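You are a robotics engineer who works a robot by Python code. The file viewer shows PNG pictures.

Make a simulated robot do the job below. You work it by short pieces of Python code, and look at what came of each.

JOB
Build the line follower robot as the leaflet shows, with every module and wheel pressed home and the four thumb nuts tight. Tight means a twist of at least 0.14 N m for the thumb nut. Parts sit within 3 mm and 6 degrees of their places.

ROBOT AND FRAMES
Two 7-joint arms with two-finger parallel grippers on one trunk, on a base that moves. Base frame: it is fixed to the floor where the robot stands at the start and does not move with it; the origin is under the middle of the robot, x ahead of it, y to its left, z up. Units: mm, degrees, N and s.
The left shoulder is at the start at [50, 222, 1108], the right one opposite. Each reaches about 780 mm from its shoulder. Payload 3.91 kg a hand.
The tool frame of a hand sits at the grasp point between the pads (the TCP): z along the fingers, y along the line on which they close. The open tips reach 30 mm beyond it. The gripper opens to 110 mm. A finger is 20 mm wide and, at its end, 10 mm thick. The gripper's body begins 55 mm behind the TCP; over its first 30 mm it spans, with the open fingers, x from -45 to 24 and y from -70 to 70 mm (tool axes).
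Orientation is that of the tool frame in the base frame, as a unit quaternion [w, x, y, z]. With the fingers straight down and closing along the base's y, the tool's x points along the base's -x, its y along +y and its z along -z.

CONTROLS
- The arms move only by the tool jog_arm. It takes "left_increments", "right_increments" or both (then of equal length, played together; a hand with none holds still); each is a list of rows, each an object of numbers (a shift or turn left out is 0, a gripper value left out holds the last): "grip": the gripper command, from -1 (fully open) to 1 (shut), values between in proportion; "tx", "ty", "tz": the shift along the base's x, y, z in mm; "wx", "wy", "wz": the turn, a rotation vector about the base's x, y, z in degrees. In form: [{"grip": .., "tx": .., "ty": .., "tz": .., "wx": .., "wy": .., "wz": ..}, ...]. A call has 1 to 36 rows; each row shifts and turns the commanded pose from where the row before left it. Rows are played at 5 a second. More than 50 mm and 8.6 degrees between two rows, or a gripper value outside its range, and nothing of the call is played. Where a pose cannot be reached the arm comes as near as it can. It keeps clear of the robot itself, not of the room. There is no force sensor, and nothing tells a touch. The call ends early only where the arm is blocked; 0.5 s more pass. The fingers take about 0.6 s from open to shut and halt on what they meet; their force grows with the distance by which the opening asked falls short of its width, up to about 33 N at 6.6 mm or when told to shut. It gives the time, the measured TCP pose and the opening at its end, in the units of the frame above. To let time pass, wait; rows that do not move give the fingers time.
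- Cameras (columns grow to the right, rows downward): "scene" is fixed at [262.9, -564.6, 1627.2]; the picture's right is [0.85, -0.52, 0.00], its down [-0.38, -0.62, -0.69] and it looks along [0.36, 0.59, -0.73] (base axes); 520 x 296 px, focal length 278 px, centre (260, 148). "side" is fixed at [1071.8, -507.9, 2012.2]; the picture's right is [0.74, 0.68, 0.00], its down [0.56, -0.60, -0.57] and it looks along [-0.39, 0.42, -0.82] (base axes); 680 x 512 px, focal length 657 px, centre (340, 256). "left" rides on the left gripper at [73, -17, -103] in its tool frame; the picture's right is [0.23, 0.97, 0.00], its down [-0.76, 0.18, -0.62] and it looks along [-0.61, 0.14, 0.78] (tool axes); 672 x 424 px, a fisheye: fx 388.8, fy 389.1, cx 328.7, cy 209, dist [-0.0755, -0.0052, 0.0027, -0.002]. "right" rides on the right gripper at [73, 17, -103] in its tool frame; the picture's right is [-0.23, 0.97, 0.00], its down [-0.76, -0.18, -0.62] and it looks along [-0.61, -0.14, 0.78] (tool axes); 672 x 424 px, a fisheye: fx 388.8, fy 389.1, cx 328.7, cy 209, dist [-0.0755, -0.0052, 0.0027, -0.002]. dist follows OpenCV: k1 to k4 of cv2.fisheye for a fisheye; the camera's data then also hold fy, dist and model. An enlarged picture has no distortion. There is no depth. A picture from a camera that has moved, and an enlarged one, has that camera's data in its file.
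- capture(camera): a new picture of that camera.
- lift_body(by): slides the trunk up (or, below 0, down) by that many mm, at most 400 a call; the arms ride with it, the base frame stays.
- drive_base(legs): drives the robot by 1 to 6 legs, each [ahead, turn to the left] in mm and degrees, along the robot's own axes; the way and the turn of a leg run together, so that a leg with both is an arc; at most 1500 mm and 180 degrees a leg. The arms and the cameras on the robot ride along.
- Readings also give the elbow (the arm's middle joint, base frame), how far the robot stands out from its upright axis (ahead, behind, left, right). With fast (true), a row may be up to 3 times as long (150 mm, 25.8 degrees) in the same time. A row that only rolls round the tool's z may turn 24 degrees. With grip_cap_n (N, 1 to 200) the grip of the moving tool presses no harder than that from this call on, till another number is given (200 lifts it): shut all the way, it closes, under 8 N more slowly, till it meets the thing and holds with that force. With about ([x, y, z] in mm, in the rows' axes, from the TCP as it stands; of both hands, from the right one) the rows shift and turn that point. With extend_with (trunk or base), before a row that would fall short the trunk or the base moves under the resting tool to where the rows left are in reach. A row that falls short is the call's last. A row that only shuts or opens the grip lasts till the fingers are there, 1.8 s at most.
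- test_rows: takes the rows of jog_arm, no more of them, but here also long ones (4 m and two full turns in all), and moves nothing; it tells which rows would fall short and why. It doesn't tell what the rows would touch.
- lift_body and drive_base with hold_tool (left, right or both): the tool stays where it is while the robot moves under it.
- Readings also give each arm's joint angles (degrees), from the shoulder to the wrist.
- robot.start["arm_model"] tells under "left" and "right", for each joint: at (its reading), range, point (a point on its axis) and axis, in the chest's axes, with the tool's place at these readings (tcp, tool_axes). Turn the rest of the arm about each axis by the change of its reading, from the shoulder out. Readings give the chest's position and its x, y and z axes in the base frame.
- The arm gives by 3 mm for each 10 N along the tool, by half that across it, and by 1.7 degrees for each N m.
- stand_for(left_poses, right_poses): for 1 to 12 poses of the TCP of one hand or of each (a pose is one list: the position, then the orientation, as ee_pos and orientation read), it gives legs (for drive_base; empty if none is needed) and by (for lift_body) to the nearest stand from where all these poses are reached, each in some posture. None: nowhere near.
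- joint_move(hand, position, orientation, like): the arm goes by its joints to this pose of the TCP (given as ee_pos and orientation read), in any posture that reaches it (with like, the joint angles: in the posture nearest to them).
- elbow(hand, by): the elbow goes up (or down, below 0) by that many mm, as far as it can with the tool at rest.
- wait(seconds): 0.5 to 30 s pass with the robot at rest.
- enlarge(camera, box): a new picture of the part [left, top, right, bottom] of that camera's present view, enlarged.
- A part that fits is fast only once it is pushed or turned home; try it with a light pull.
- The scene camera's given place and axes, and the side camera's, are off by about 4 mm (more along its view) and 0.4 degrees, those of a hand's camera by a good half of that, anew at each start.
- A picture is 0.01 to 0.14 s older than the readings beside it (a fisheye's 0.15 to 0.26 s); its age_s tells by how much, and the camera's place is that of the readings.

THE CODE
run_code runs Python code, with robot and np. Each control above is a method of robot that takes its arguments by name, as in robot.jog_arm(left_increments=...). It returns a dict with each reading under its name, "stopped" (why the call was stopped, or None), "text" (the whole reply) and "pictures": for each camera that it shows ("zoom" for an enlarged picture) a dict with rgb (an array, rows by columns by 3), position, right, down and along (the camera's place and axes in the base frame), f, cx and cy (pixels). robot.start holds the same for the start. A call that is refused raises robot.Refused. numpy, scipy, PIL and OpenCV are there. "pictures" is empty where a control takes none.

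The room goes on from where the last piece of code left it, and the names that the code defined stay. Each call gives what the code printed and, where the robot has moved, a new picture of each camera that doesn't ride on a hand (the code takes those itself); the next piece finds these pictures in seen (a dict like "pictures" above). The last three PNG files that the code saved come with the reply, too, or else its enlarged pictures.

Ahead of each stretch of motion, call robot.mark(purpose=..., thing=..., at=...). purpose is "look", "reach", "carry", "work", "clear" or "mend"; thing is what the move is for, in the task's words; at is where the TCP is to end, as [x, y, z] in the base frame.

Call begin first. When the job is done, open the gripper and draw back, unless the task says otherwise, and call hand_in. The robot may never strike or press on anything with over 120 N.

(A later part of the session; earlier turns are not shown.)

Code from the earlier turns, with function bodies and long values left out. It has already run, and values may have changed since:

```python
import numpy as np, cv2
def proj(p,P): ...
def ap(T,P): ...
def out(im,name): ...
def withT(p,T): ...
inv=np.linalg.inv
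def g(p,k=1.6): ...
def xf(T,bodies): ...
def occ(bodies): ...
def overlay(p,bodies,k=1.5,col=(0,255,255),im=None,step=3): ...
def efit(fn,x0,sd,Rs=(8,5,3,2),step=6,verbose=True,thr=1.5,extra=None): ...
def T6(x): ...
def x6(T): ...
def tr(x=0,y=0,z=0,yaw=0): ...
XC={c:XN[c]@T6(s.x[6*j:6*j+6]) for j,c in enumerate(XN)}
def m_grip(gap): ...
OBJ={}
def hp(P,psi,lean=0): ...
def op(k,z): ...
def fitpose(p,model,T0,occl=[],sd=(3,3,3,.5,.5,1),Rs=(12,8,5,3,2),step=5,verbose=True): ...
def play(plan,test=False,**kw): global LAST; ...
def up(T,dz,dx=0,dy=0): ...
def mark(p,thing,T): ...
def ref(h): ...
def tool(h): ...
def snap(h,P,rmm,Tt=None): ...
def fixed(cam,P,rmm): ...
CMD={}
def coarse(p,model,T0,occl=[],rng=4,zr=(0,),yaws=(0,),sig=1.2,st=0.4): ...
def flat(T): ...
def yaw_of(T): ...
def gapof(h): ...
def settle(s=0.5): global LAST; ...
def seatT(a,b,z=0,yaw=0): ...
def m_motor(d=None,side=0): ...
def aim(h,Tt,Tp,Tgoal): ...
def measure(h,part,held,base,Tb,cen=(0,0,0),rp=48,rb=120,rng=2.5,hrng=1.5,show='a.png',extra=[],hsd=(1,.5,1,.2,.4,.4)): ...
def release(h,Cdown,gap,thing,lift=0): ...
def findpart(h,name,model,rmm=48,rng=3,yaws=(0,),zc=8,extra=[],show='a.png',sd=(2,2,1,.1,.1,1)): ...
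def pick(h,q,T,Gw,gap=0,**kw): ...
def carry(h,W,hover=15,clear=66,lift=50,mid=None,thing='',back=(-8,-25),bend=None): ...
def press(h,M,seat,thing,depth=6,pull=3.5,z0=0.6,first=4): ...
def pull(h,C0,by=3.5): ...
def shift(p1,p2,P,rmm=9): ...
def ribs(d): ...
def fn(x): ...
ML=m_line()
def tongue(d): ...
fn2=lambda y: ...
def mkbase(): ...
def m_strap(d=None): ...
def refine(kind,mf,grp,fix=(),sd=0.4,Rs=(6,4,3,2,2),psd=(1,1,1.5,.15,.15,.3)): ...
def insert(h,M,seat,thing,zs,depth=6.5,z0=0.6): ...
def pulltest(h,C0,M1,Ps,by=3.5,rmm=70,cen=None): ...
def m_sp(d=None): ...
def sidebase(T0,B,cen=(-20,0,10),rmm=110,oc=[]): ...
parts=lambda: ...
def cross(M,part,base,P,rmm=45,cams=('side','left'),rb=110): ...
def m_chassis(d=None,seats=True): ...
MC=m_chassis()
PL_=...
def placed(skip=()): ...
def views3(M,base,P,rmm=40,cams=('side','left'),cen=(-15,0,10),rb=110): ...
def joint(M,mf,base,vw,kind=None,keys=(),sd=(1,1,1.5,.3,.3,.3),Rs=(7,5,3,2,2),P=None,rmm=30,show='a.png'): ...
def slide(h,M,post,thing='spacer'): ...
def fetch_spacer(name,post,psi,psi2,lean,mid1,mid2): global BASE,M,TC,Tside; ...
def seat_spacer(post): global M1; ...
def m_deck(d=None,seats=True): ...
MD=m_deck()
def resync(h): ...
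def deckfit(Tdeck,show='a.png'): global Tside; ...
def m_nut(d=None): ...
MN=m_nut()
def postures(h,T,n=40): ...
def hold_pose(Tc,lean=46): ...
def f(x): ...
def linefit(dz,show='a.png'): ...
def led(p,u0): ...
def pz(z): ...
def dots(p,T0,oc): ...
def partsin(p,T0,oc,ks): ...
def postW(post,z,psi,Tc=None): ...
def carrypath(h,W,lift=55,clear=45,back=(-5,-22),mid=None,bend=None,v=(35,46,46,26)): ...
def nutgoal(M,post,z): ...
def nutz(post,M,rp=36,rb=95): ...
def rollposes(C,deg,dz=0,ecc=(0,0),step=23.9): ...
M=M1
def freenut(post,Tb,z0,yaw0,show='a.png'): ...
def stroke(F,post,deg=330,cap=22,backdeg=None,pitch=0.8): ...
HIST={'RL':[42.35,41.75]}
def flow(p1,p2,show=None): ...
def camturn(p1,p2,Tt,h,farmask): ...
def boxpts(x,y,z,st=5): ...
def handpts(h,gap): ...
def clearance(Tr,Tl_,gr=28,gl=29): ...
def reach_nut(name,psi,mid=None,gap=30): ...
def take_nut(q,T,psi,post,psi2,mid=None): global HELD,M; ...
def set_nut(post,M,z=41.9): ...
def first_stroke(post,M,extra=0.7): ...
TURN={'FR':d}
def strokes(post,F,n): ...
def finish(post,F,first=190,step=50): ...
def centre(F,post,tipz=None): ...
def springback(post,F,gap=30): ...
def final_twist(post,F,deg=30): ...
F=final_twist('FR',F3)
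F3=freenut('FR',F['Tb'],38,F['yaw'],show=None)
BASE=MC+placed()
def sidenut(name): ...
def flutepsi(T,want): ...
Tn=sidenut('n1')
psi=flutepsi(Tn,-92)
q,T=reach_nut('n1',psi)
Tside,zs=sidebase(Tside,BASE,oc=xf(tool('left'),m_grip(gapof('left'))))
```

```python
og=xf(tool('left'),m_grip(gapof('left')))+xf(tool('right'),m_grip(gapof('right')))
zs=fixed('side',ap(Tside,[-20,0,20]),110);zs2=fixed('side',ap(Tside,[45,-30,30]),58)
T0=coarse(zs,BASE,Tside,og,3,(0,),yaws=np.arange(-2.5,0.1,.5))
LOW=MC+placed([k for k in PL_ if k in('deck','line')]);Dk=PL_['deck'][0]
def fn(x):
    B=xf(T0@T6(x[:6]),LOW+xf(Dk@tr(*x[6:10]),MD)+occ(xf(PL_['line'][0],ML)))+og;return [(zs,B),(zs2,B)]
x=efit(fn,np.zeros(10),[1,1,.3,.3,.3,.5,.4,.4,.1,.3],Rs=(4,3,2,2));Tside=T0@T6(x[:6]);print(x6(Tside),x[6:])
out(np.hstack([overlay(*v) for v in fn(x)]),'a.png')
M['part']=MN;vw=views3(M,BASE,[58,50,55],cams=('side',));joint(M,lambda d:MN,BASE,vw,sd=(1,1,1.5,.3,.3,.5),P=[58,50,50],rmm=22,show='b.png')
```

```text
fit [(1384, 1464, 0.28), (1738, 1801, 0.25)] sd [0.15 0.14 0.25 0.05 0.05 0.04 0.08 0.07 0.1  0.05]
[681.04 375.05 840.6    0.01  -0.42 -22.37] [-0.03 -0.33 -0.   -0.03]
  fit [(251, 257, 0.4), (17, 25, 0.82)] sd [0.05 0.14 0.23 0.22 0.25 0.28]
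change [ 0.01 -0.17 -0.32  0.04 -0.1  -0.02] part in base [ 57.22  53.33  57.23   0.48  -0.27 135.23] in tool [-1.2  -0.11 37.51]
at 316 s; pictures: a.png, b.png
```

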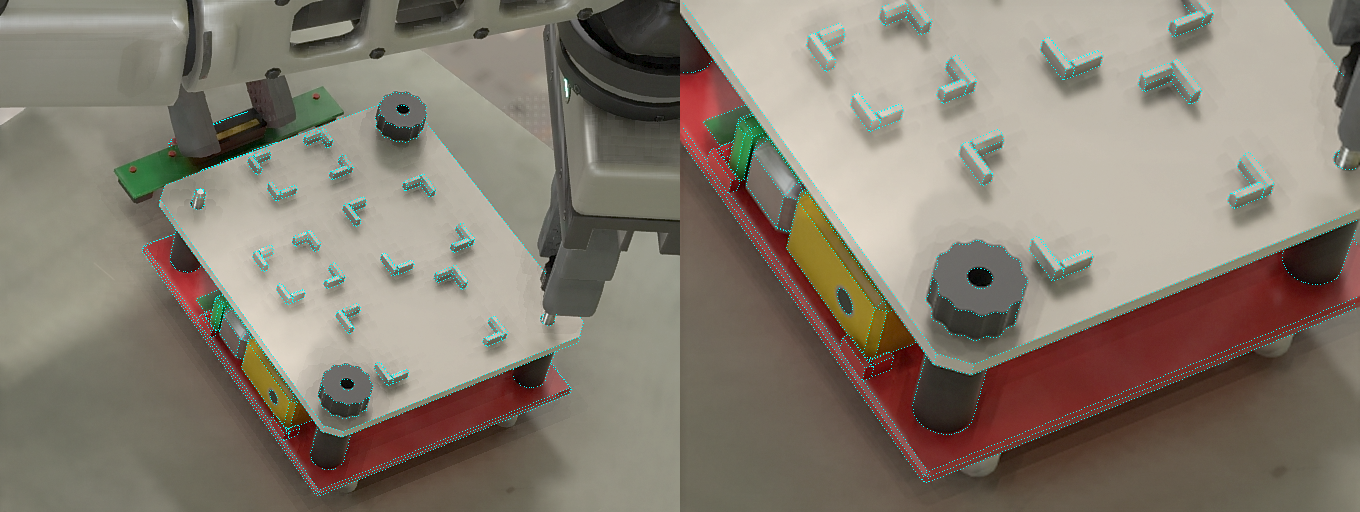

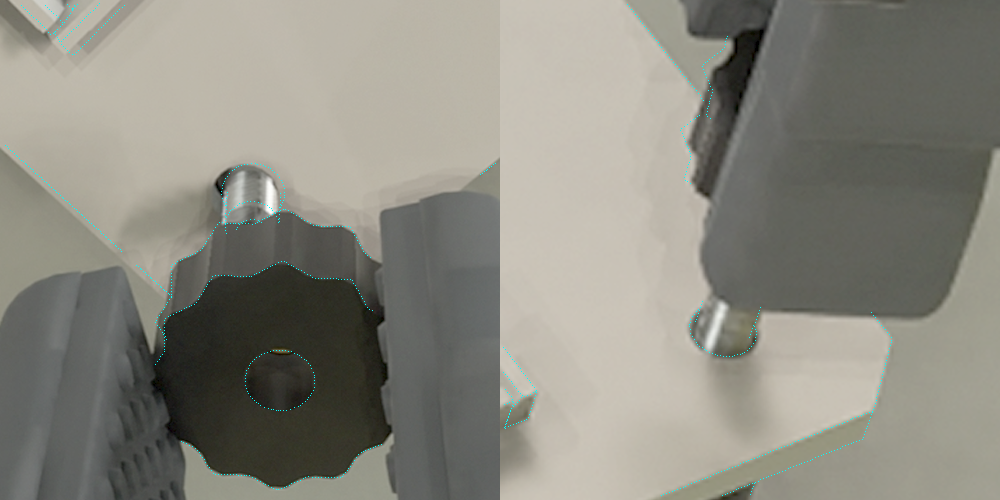

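```python
PL_['deck'][0]=tr(0,-0.3,38.6);BASE=MC+placed()
M=measure('right',MN,M['held'],BASE,M['Tb'],cen=(26,20,38),rp=36,rb=110,hrng=0.5,hsd=(1,.5,1,.5,.5,3),show=None)
C0=nutgoal(M,'RR',49.5);mark('carry','thumb nut',C0);play({'right':([up(C0,4),up(C0,1),C0],None)});settle()
M=measure('right',MN,M['held'],BASE,M['Tb'],cen=(26,20,38),rp=36,rb=110,hrng=0.5,hsd=(1,.5,1,.5,.5,3),show=None)
M['part']=MN;vw=views3(M,BASE,[58,50,50],cams=('side',));joint(M,lambda d:MN,BASE,vw,sd=(1,1,1.5,.3,.3,.5),P=[58,50,50],rmm=22,show='b.png')
```

```text
fit [(153, 154, 0.47)] sd [0.08 0.22 0.36 0.33 0.38 0.46]
  fit [(497, 509, 0.21), (323, 330, 0.24)] sd [0.07 0.08 0.16 0.11 0.1  0.05]
base [680.18 375.8  840.67   0.06   0.12 -22.19] part in tool [ -1.45  -0.21  38.03  -0.44  -0.1  -75.38] 
part in base [ 57.16  53.97  55.63   0.42  -0.32 135.54]
 t=317.2 right cmd [751.87 397.73 925.7 ] psi 38.0 off [-0.2  0.4  1.4] [ 0.3 -0.3  0.1] gap 19.3 J [  88   -2  -82   38  -97   93 -164]
  fit [(152, 155, 0.44)] sd [0.08 0.22 0.35 0.33 0.38 0.47]
  fit [(541, 554, 0.17), (267, 275, 0.16)] sd [0.07 0.07 0.14 0.1  0.1  0.05]
base [680.16 374.57 839.79   0.1    0.16 -22.17] part in tool [ -1.36  -0.16  37.88  -0.53  -0.16 -75.43] 
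part in base [ 58.01  50.01  49.26   0.48  -0.28 135.6 ]
  fit [(255, 259, 0.41), (26, 26, 0.74)] sd [0.05 0.13 0.22 0.22 0.25 0.28]
change [-0.   -0.04 -0.06  0.02 -0.04  0.02] part in base [ 58.04  50.04  49.2    0.55  -0.28 135.62] in tool [-1.39 -0.17 37.94]
at 318 s; pictures: scene, side, b.png
```

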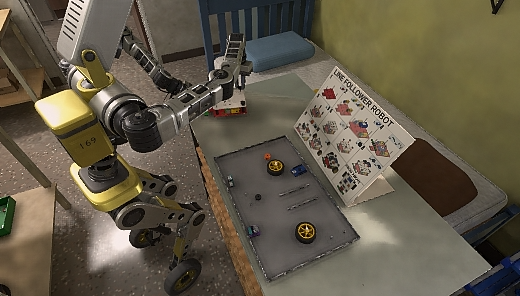

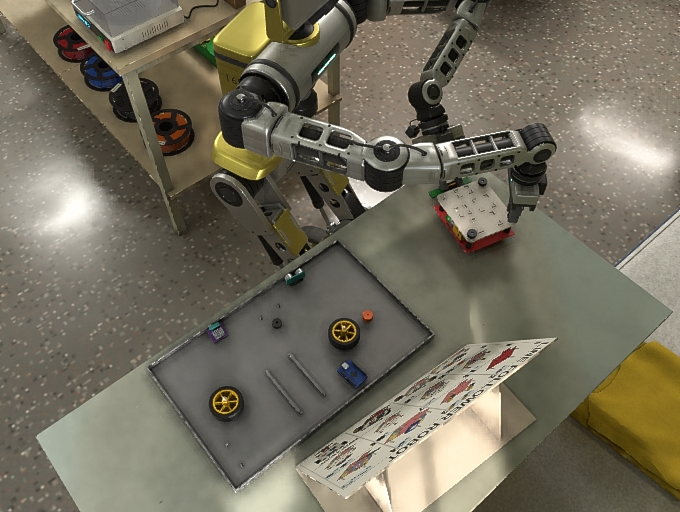

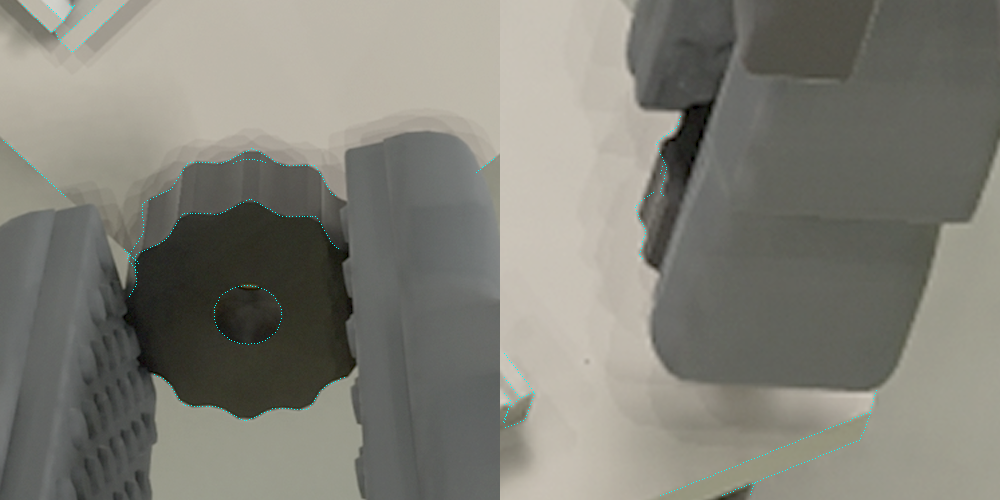

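```python
def set_nut(post,M,z=41.2):
    C0=nutgoal(M,post,47);mark('carry','thumb nut',up(C0,z-47));hz=CMD['right'][2,3]-C0[2,3]
    play({'right':([up(C0,dz) for dz in (5.5,3,1,-1,-3.5,z-47) if dz<hz-0.5],None)});settle();M1=nutz(post,M,rb=110)
    print('commanded z',z,'tool in base',np.round((inv(M1['Tb'])@M1['Tt'])[:3,3],2));return M1
M=set_nut('RR',M);P=(inv(M['Tb'])@M['Tp'])[:3,3];assert P[2]<43.2 and np.hypot(P[0]-58,P[1]-50)<0.9
F,d=first_stroke('RR',M);TURN['RR']=d;HIST['RR']=[round(float(F['z']),2)]
```

```text
t=318.8 right cmd [751.81 397.72 917.7 ] psi 38.0 off [-0.  -0.   2.3] [ 0.2 -0.3  0.1] gap 19.3 J [  87   -2  -83   38  -97   92 -164]
  fit [(152, 155, 0.53)] sd [0.08 0.23 0.37 0.34 0.39 0.49]
  fit [(547, 561, 0.18), (265, 270, 0.2)] sd [0.07 0.07 0.13 0.1  0.1  0.05]
base [680.36 373.91 839.25   0.08   0.22 -22.34] part in tool [ -1.57  -0.22  38.33  -0.46  -0.18 -75.88] 
part in base [ 57.86  50.37  42.04   0.28  -0.33 136.21]
commanded z 41.2 tool in base [56.66 48.97 80.35]
 t=326.4 right cmd [753.09 398.68 917.1 ] psi 39.4 off [0.4 1.  1.2] [0.4 0.  0.1] gap 28.6 J [  88   -4  -86   36  -94   91 -166]
  fit [(220, 225, 0.52)] sd [0.07 0.1  0.21 0.17 0.18 0.34]
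chassis [679.35 375.42 839.6    0.11   0.3  -22.33] 
nut [57.78 50.13 41.7 ] yaw 167.2 phase in tool -14.6 tool in chassis [59.16 50.48 78.59] nut in tool [ 1.07  1.09 28.89]
lag 0.5817405944461598
at 327 s; pictures: scene, side, a.png
```

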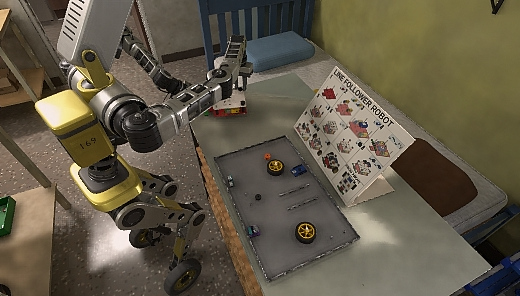

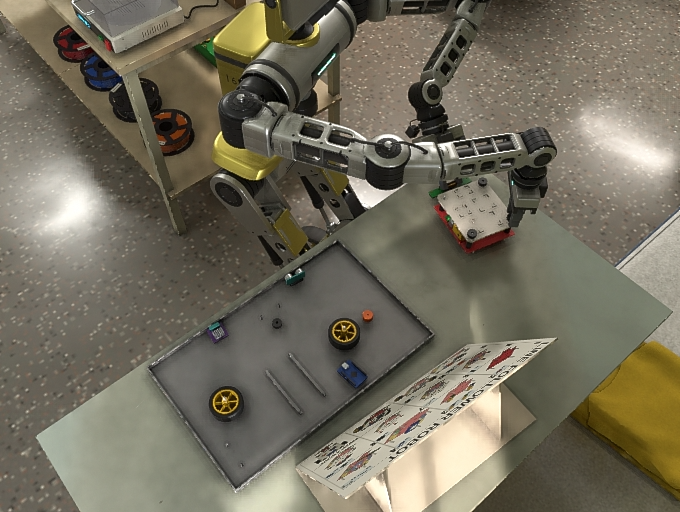

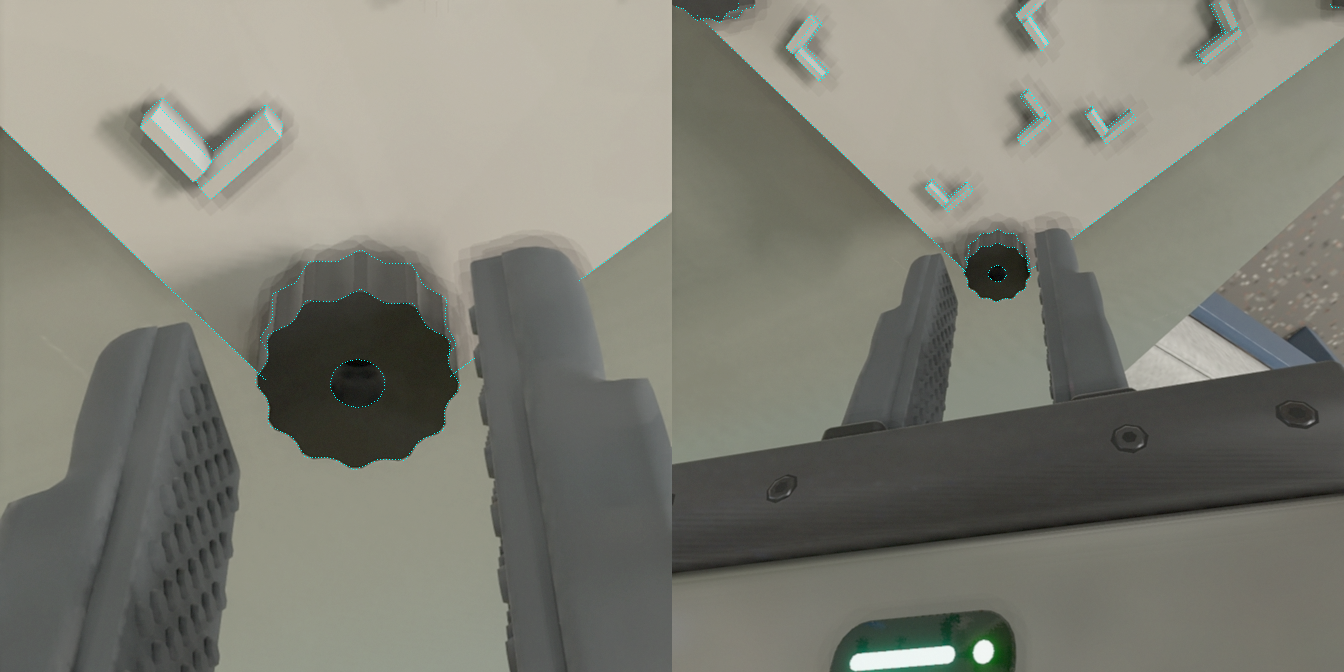

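```python
F=strokes('RR',F,1);assert HIST['RR'][-1]<HIST['RR'][0]-0.35
F=strokes('RR',F,2)
```

```text
J7 from -167 to 163
 t=334.2 right cmd [751.41 399.03 914.72] psi 39.3 off [ 0.9 -1.3  1. ] [ 0.3 -0.1  0.4] gap 28.4 J [  89   -3  -86   38  -94   91 -165]
  fit [(216, 225, 0.56)] sd [0.11 0.07 0.2  0.18 0.18 0.36]
chassis [680.51 374.34 839.83   0.16   0.22 -22.26] 
nut [57.77 50.13 40.97] yaw -162.4 phase in tool -14.2 tool in chassis [56.92 49.49 76.55] nut in tool [-0.83 -0.4  27.58]
lag 0.4 [41.7, 40.97] 659.6
J7 from -166 to 164
 t=341.8 right cmd [752.14 399.45 914.09] psi 39.6 off [ 0.3 -0.   2.4] [ 0.5 -0.1  0.3] gap 28.3 J [  88   -3  -86   37  -94   90 -166]
  fit [(214, 225, 0.51)] sd [0.12 0.04 0.2  0.18 0.17 0.36]
chassis [679.56 376.09 839.6    0.13   0.27 -22.3 ] 
nut [57.77 50.14 40.22] yaw -132.0 phase in tool -13.8 tool in chassis [58.26 49.5  76.32] nut in tool [-0.17  0.75 28.1 ]
lag 0.4 [41.7, 40.97, 40.22] 989.6
J7 from -167 to 163
 t=349.4 right cmd [751.63 400.33 913.68] psi 40.3 off [ 1.2 -0.6  1.6] [ 0.4 -0.2  0.4] gap 28.3 J [  88   -3  -86   37  -94   91 -167]
  fit [(211, 222, 0.49)] sd [0.1  0.07 0.2  0.18 0.18 0.35]
chassis [680.81 375.62 839.36   0.1    0.22 -22.16] 
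nut [57.76 50.13 39.53] yaw -101.5 phase in tool -14.2 tool in chassis [57.05 50.14 76.3 ] nut in tool [-0.1  -0.62 28.77]
lag 0.5 [41.7, 40.97, 40.22, 39.53] 1319.6
at 350 s; pictures: scene, side, a.png
```

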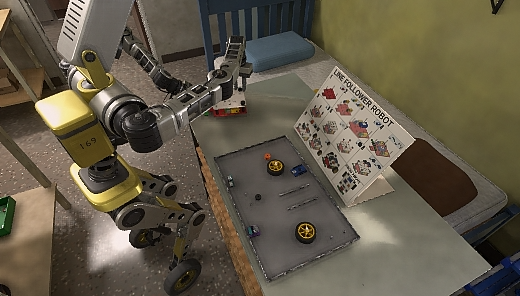

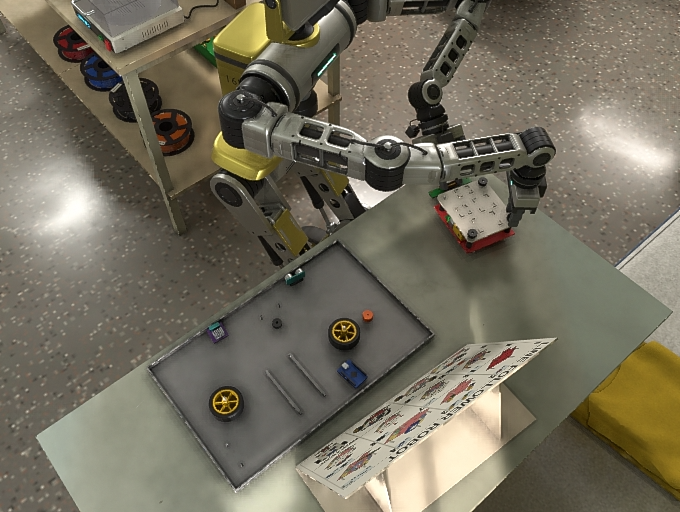

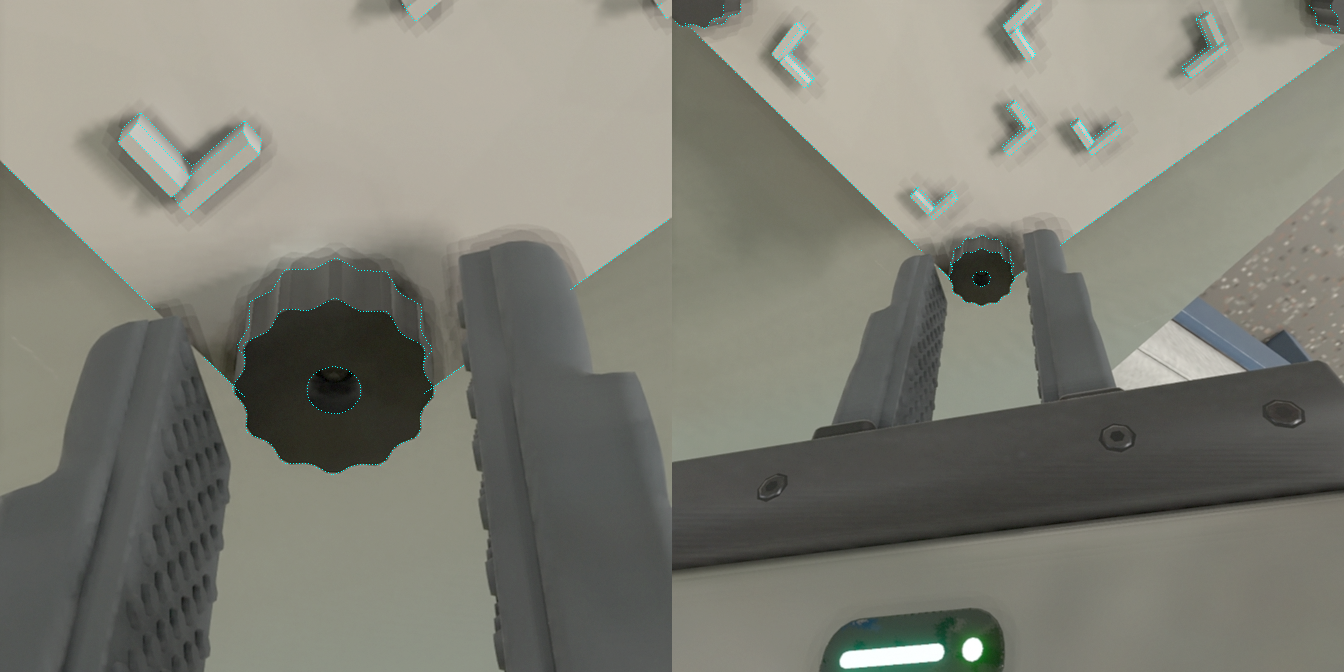

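```python
F,lag=finish('RR',F,first=196,step=44)
```

```text
t=352.7 right cmd [751.95 400.11 913.33] psi -154.9 off [ 1.2 -0.6  2.2] [-0.2 -0.   0.3] gap 19.4 J [ 87  -4 -82  36 -98  93  28]
  fit [(165, 168, 0.51)] sd [0.12 0.06 0.22 0.18 0.18 0.43]
chassis [679.45 375.78 839.93   0.35  -0.15 -22.67] 
nut [57.92 50.2  38.72] yaw 53.5 phase in tool 5.5 tool in chassis [58.73 51.19 75.58] nut in tool [-1.13 -0.17 28.87]
turned 1524.6099340910914 lag -9.0 wrist lag 0.34
at 353 s; pictures: scene, side, a.png
```

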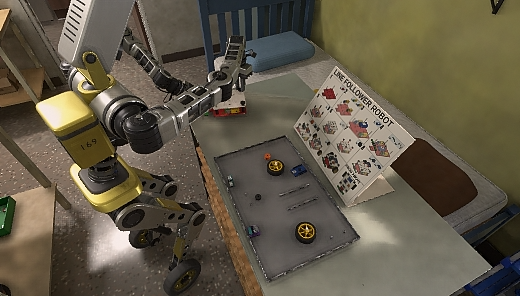

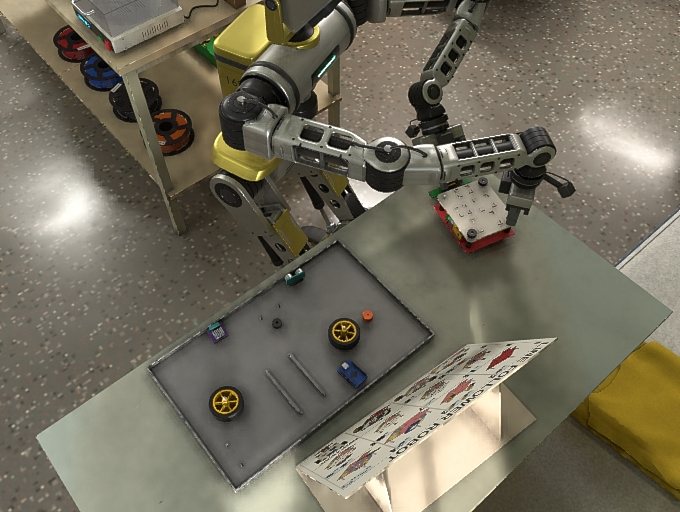

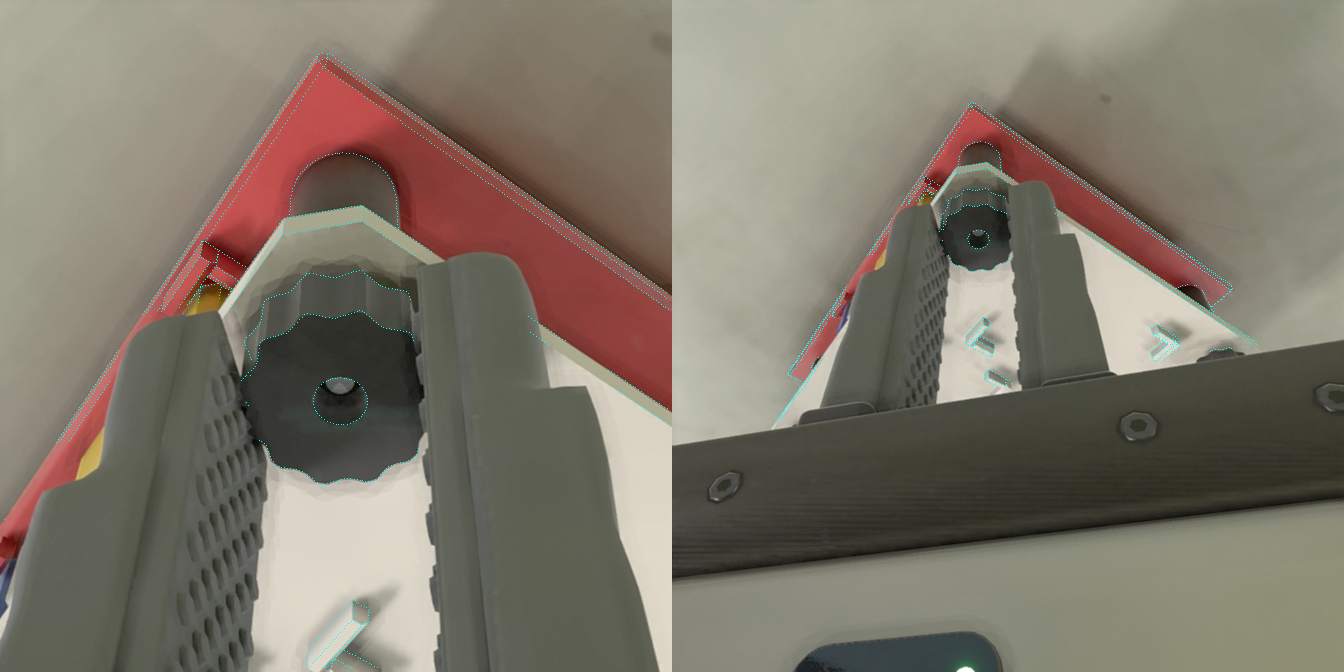

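```python
springback('RR',F);F3=freenut('RR',F['Tb'],38.6,F['yaw'],show=None)
PL_['nRR']=[tr(58,50,38.6,F3['yaw']),MN];BASE=MC+placed()
Tn=sidenut('n3');print(flutepsi(Tn,-50))
psi=flutepsi(Tn,-45);G=hp(op('n3',36.8),psi)
Ts=carrypath('right',up(G,28),lift=30,clear=50,back=(4,14),v=(25,46,46,28));print(len(Ts),np.round([t[:3,3] for t in Ts]));play({'right':(Ts,None)},test=True)
```

```text
t=353.8 right cmd [751.95 400.11 913.33] psi -154.9 off [0.2 0.1 2.4] [-0.2 -0.   0.3] gap 30.7 J [ 87  -4 -82  36 -98  93  28]
wrist turn by readings 0.03 (J7 28.1->28.1) => -0.01 N m far points 72
by picture [-0.2   0.41 -0.25  0.01  0.11 -0.02]
  fit [(216, 225, 0.62)] sd [0.11 0.05 0.21 0.18 0.18 0.36]
chassis [679.72 375.16 839.42   0.45  -0.2  -22.47] 
nut [57.91 50.25 38.77] yaw 53.7 phase in tool 5.8 tool in chassis [57.83 51.44 75.57] nut in tool [-0.64  0.61 28.81]
  fit [(102, 106, 0.25)] sd [0.08 0.08 0.01 0.01 0.01 0.88]
n3 [ 537.84 -110.07  823.36   -0.      0.     -0.17]
-45.169498715550056
19 [[ 752.  400.  925.]
 [ 752.  400.  943.]
 [ 749.  393.  946.]
 [ 739.  370.  948.]
 [ 725.  336.  949.]
 [ 707.  295.  950.]
 [ 688.  250.  951.]
 [ 669.  205.  951.]
 [ 652.  164.  951.]
 [ 636.  126.  951.]
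 [ 618.   84.  951.]
 [ 598.   39.  950.]
 [ 579.   -5.  948.]
 [ 563.  -44.  946.]
 [ 550.  -75.  942.]
 [ 542.  -95.  939.]
 [ 539. -105.  923.]
 [ 538. -109.  899.]
 [ 538. -110.  888.]]
19 rows: every row is in reach
at 354 s; pictures: scene, side, b.png
```

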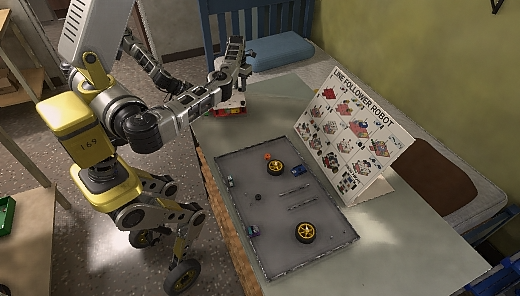

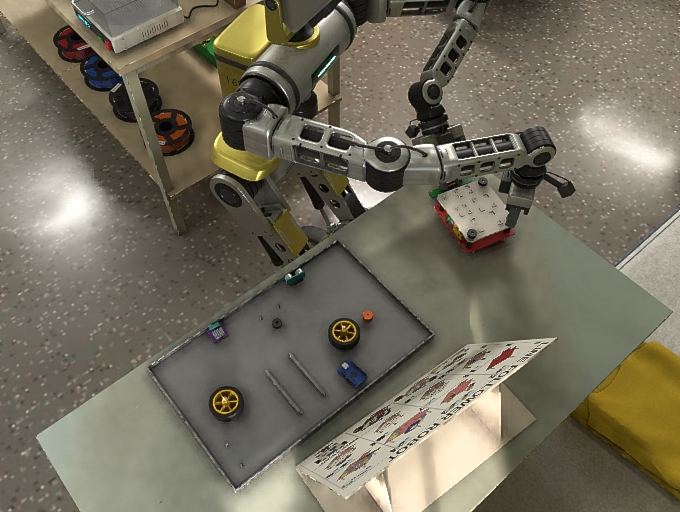

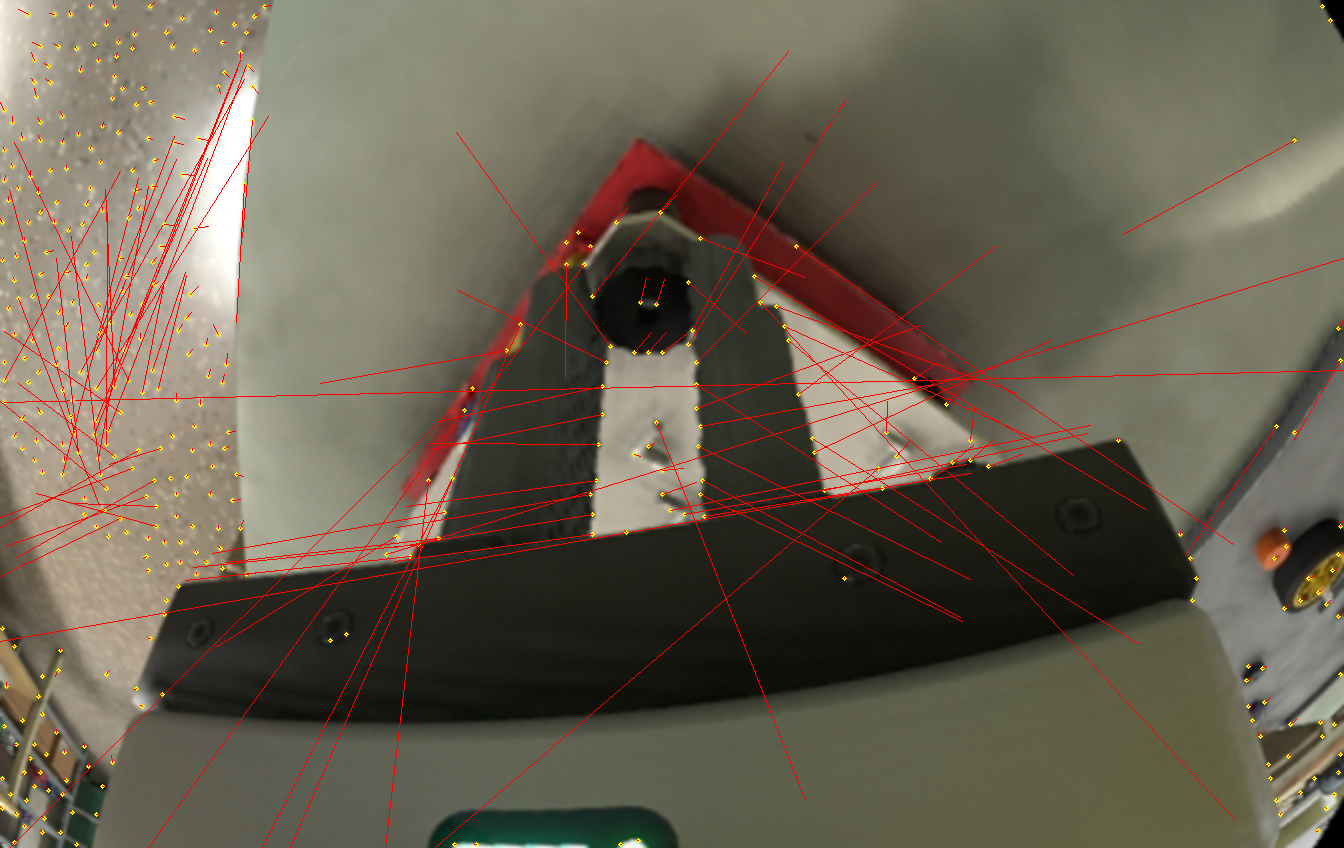

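```python
F=final_twist('RR',F3,deg=22);springback('RR',F)
```

```text
dpsi -9.249931284408206 J7 37.34993128440821
 t=356.6 right cmd [751.73 399.06 913.83] psi 173.8 off [0.8 0.6 2.5] [-0.1  0.1  0.9] gap 19.9 J [ 87  -4 -82  36 -98  93  58]
  fit [(175, 180, 0.5)] sd [0.09 0.1  0.22 0.18 0.18 0.42]
chassis [679.2  375.81 839.95   0.25  -0.26 -22.74] 
nut [58.05 50.22 39.04] yaw 50.9 phase in tool 3.7 tool in chassis [59.   50.53 75.83] nut in tool [-0.82 -0.15 28.79]
nut turned -2.765088251011406
 t=357.6 right cmd [751.73 399.06 913.83] psi 173.8 off [0.7 0.6 2.5] [-0.1  0.   0.2] gap 29.6 J [ 87  -4 -82  36 -98  93  59]
wrist turn by readings -0.46 (J7 58.6->59.2) => 0.27 N m far points 296
by picture [ 0.25  0.47  0.02  0.02  0.   -0.6 ]
at 358 s; pictures: scene, side, a.png, b.png
```

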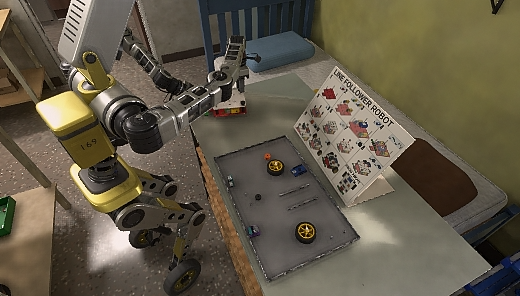

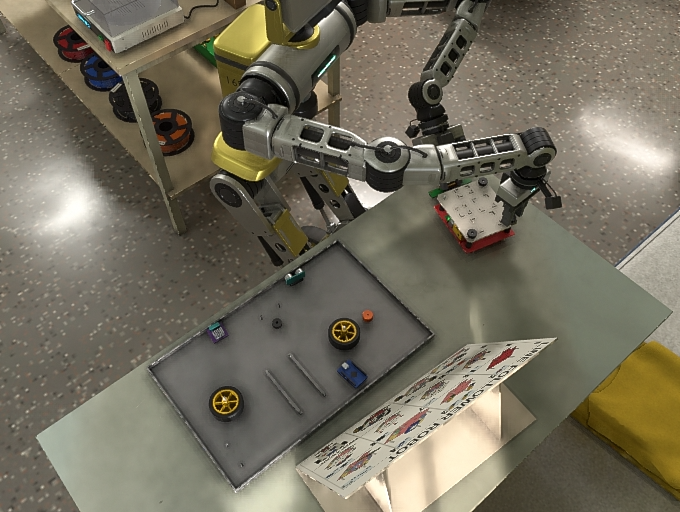

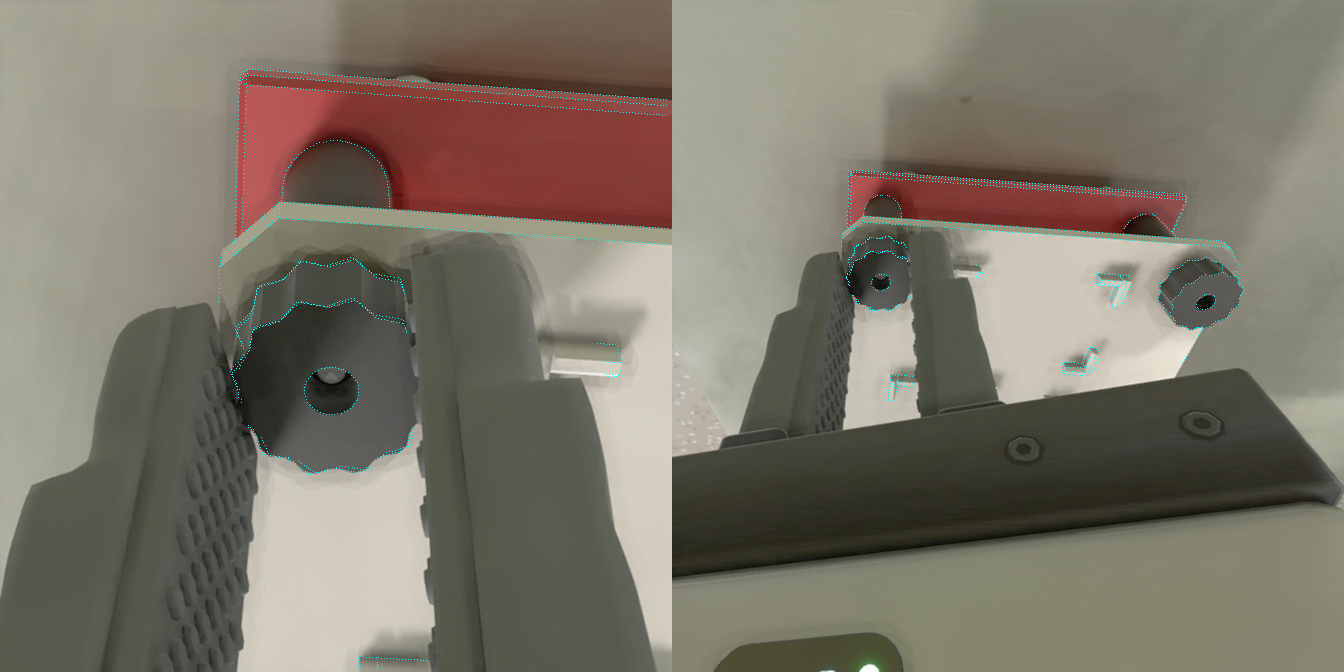

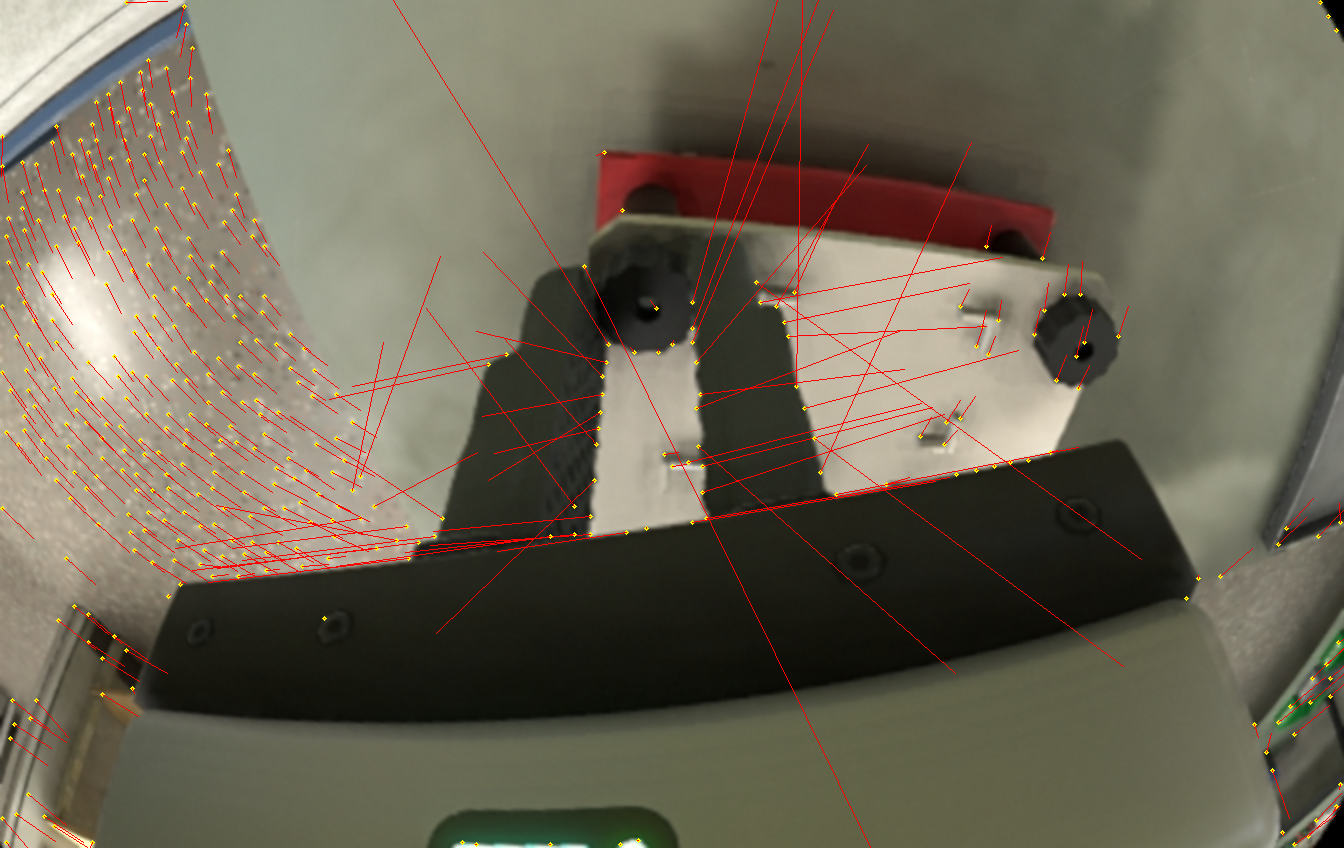

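```python
PL_['nRR']=[tr(58,50,38.6,F['yaw']),MN];BASE=MC+placed()
q,T=reach_nut('n3',psi)
```

```text
t=363.2 right cmd [ 537.84 -110.07  888.16] psi -45.2 off [-0.3  1.   1.6] [ 0.1 -0.1  0.4] gap 29.6 J [  72  110  -82  124  -90   79 -107]
  fit [(233, 257, 0.4)] sd [0.09 0.15 0.34 0.1  0.1  0.33]
n3 [ 535.67 -111.52  823.77   -0.     -0.     -0.2 ] was [ 537.84 -110.07  823.36   -0.      0.     -0.17] phase 14.968509902248613
at 364 s; pictures: scene, side, a.png
```

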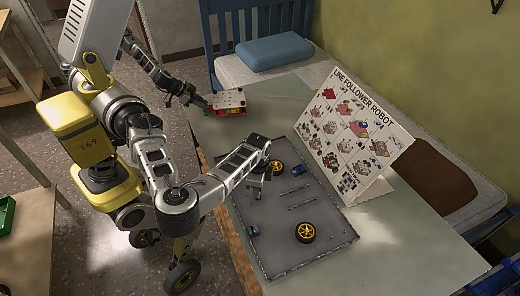

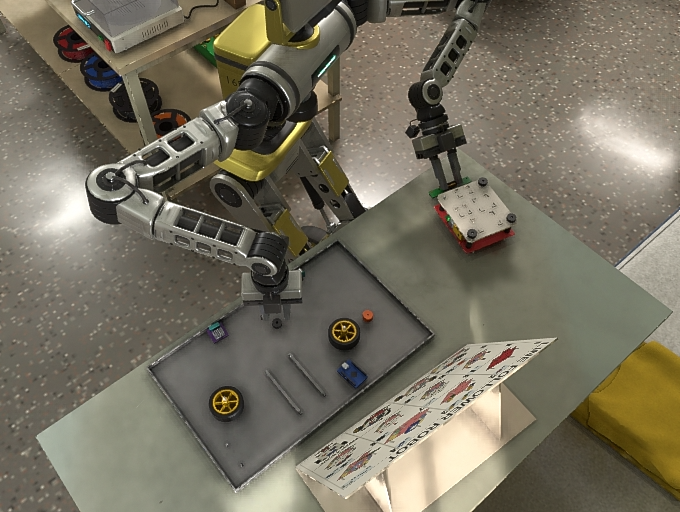

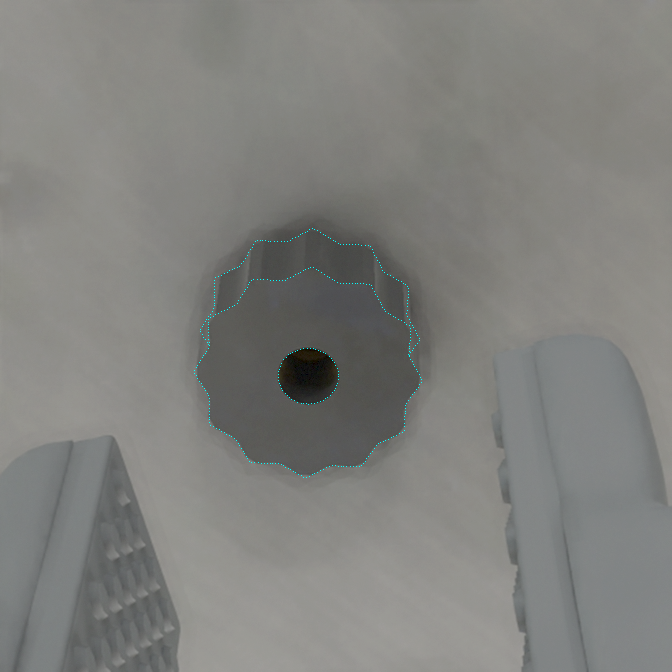

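```python
KEEP={}
for nm in('drv','ctl','us','buz','w1','w2'):
    u=proj(withT(ref('right'),q['Tt']@XC['right']),op(nm,10));print(nm,np.round(u))
    if 30<u[0]<640 and 25<u[1]<300: KEEP[nm]=snap('right',op(nm,10),45,q['Tt'])
def sidefit(T0,cen=(-10,0,25),rmm=110):
    og=xf(tool('left'),m_grip(gapof('left')))+xf(tool('right'),m_grip(gapof('right')));z=fixed('side',ap(T0,cen),rmm)
    T=coarse(z,BASE,T0,og,3,(0,),yaws=np.arange(-1.5,1.6,.5));T=fitpose(z,BASE,T,og,sd=(1,1,.2,.3,.3,.5),Rs=(4,3,2,2));print('side',x6(T));return T,z
Tside,zs=sidefit(Tside);TC=up(flat(Tside),-0.8,-0.8,0)
take_nut(q,T,psi,'FL',72,mid=(600,130))
if KEEP: out(np.hstack([g(v,1.4) for v in KEEP.values()]),'b.png')
```

```text
drv [125. 196.]
ctl [572. 244.]
us [ 358. -116.]
buz [641.  72.]
w1 [578. 140.]
w2 [259. 344.]
  fit [(1782, 1916, 0.22)] sd [0.13 0.13 0.19 0.08 0.06 0.05]
side [681.15 375.53 840.62   0.06  -0.49 -22.52]
 t=365.1 right cmd [ 536.54 -111.67  859.18] psi -45.6 off [1.9 0.1 2.6] [0.3 0.  0.4] gap 19.3 J [  69  109  -86  123  -93   73 -106]
every row is in reach
 t=369.3 right cmd [607.63 351.56 931.42] psi 72.0 off [ 1.5 -0.4  2.6] [-0.1  0.2  0.4] gap 19.3 J [  86   19  -82   94  -93   97 -163]
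  fit [(156, 160, 0.37)] sd [0.12 0.19 0.34 0.35 0.36 0.44]
  fit [(1386, 1491, 0.39), (1294, 1490, 0.34)] sd [0.03 0.04 0.07 0.04 0.04 0.03]
base [679.85 375.62 839.97  -0.07   0.08 -22.29] part in tool [  1.44  -0.19  37.35   0.09  -0.04 -46.08] 
part in base [-56.06 -51.46  56.74   0.14   0.03 140.79]
every row is in reach
at 370 s; pictures: scene, side, a.png
```

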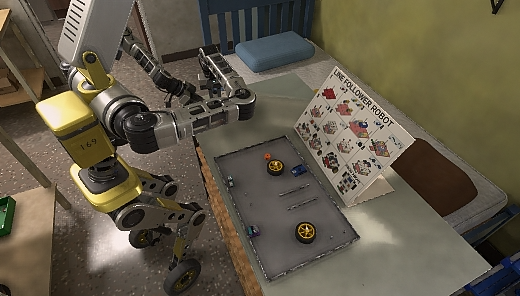

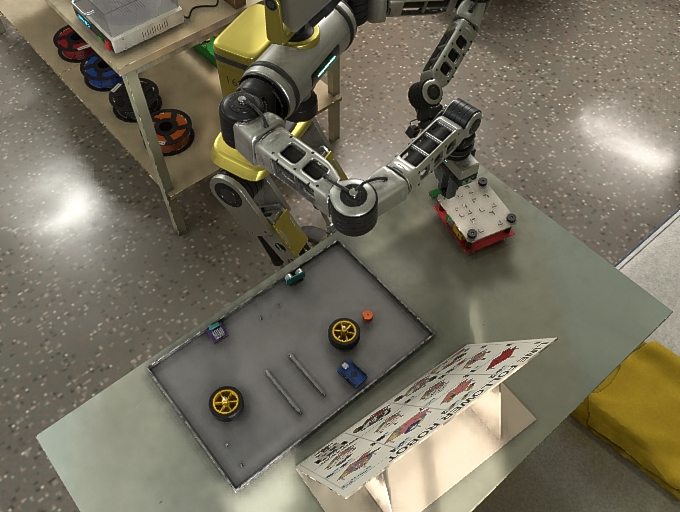

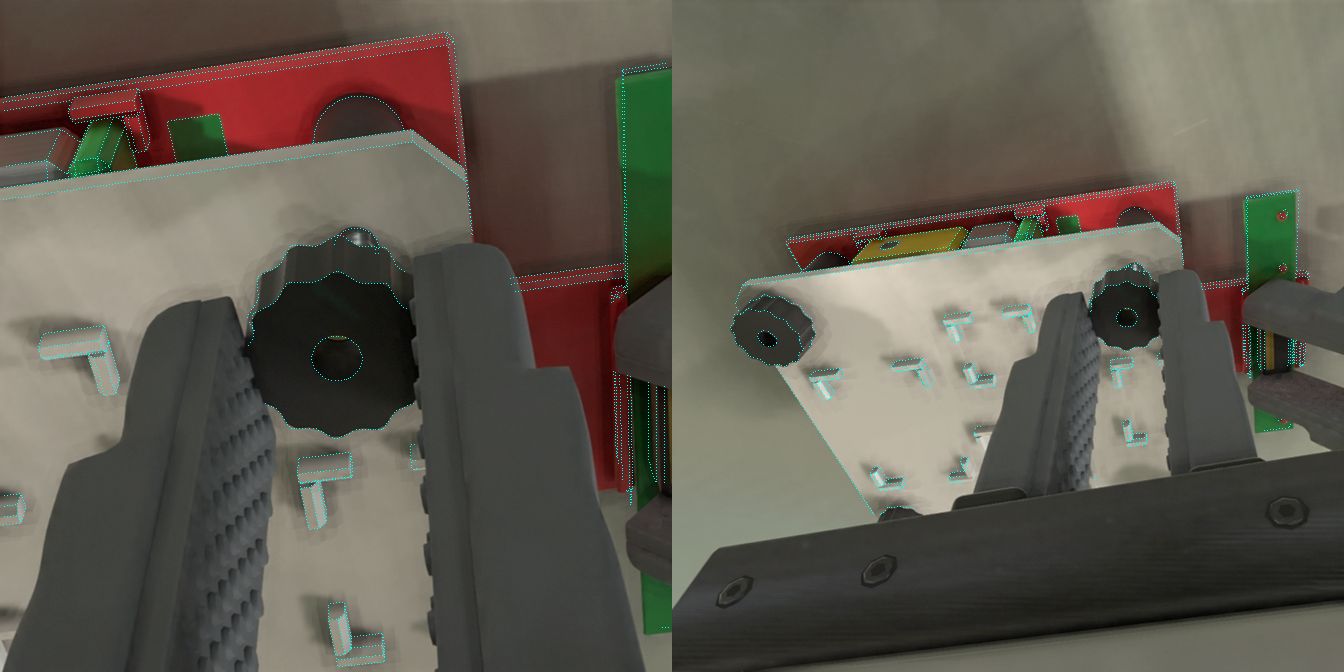

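```python
M=set_nut('FL',M);P=(inv(M['Tb'])@M['Tp'])[:3,3];assert P[2]<43.2 and np.hypot(P[0]+58,P[1]+50)<0.9
F,d=first_stroke('FL',M);TURN['FL']=d;HIST['FL']=[round(float(F['z']),2)]
```

```text
t=371.4 right cmd [606.37 353.64 915.88] psi 72.0 off [ 0.7 -0.1  6.7] [-0.3  0.2  0.3] gap 19.3 J [  85   18  -83   94  -94   96 -163]
  fit [(154, 158, 0.46)] sd [0.12 0.19 0.35 0.35 0.37 0.45]
  fit [(1140, 1301, 0.44), (938, 1446, 0.61)] sd [0.03 0.06 0.09 0.05 0.05 0.03]
base [680.19 375.59 837.43   0.18   0.05 -22.36] part in tool [  1.23  -0.25  37.72   0.12  -0.14 -45.99] 
part in base [-58.42 -49.17  44.46  -0.2    0.43 140.58]
commanded z 41.2 tool in base [-58.76 -47.61  82.16]
Traceback (most recent call last):
  File "code155", line 1, in <module>
    M=set_nut('FL',M);P=(inv(M['Tb'])@M['Tp'])[:3,3];assert P[2]<43.2 and np.hypot(P[0]+58,P[1]+50)<0.9
                                                            ^^^^^^^^^^^^^^^^^^^^^^^^^^^^^^^^^^^^^^^^^^^
AssertionError
at 372 s; pictures: scene, side, 842_zoom.png, 843_zoom.png
```

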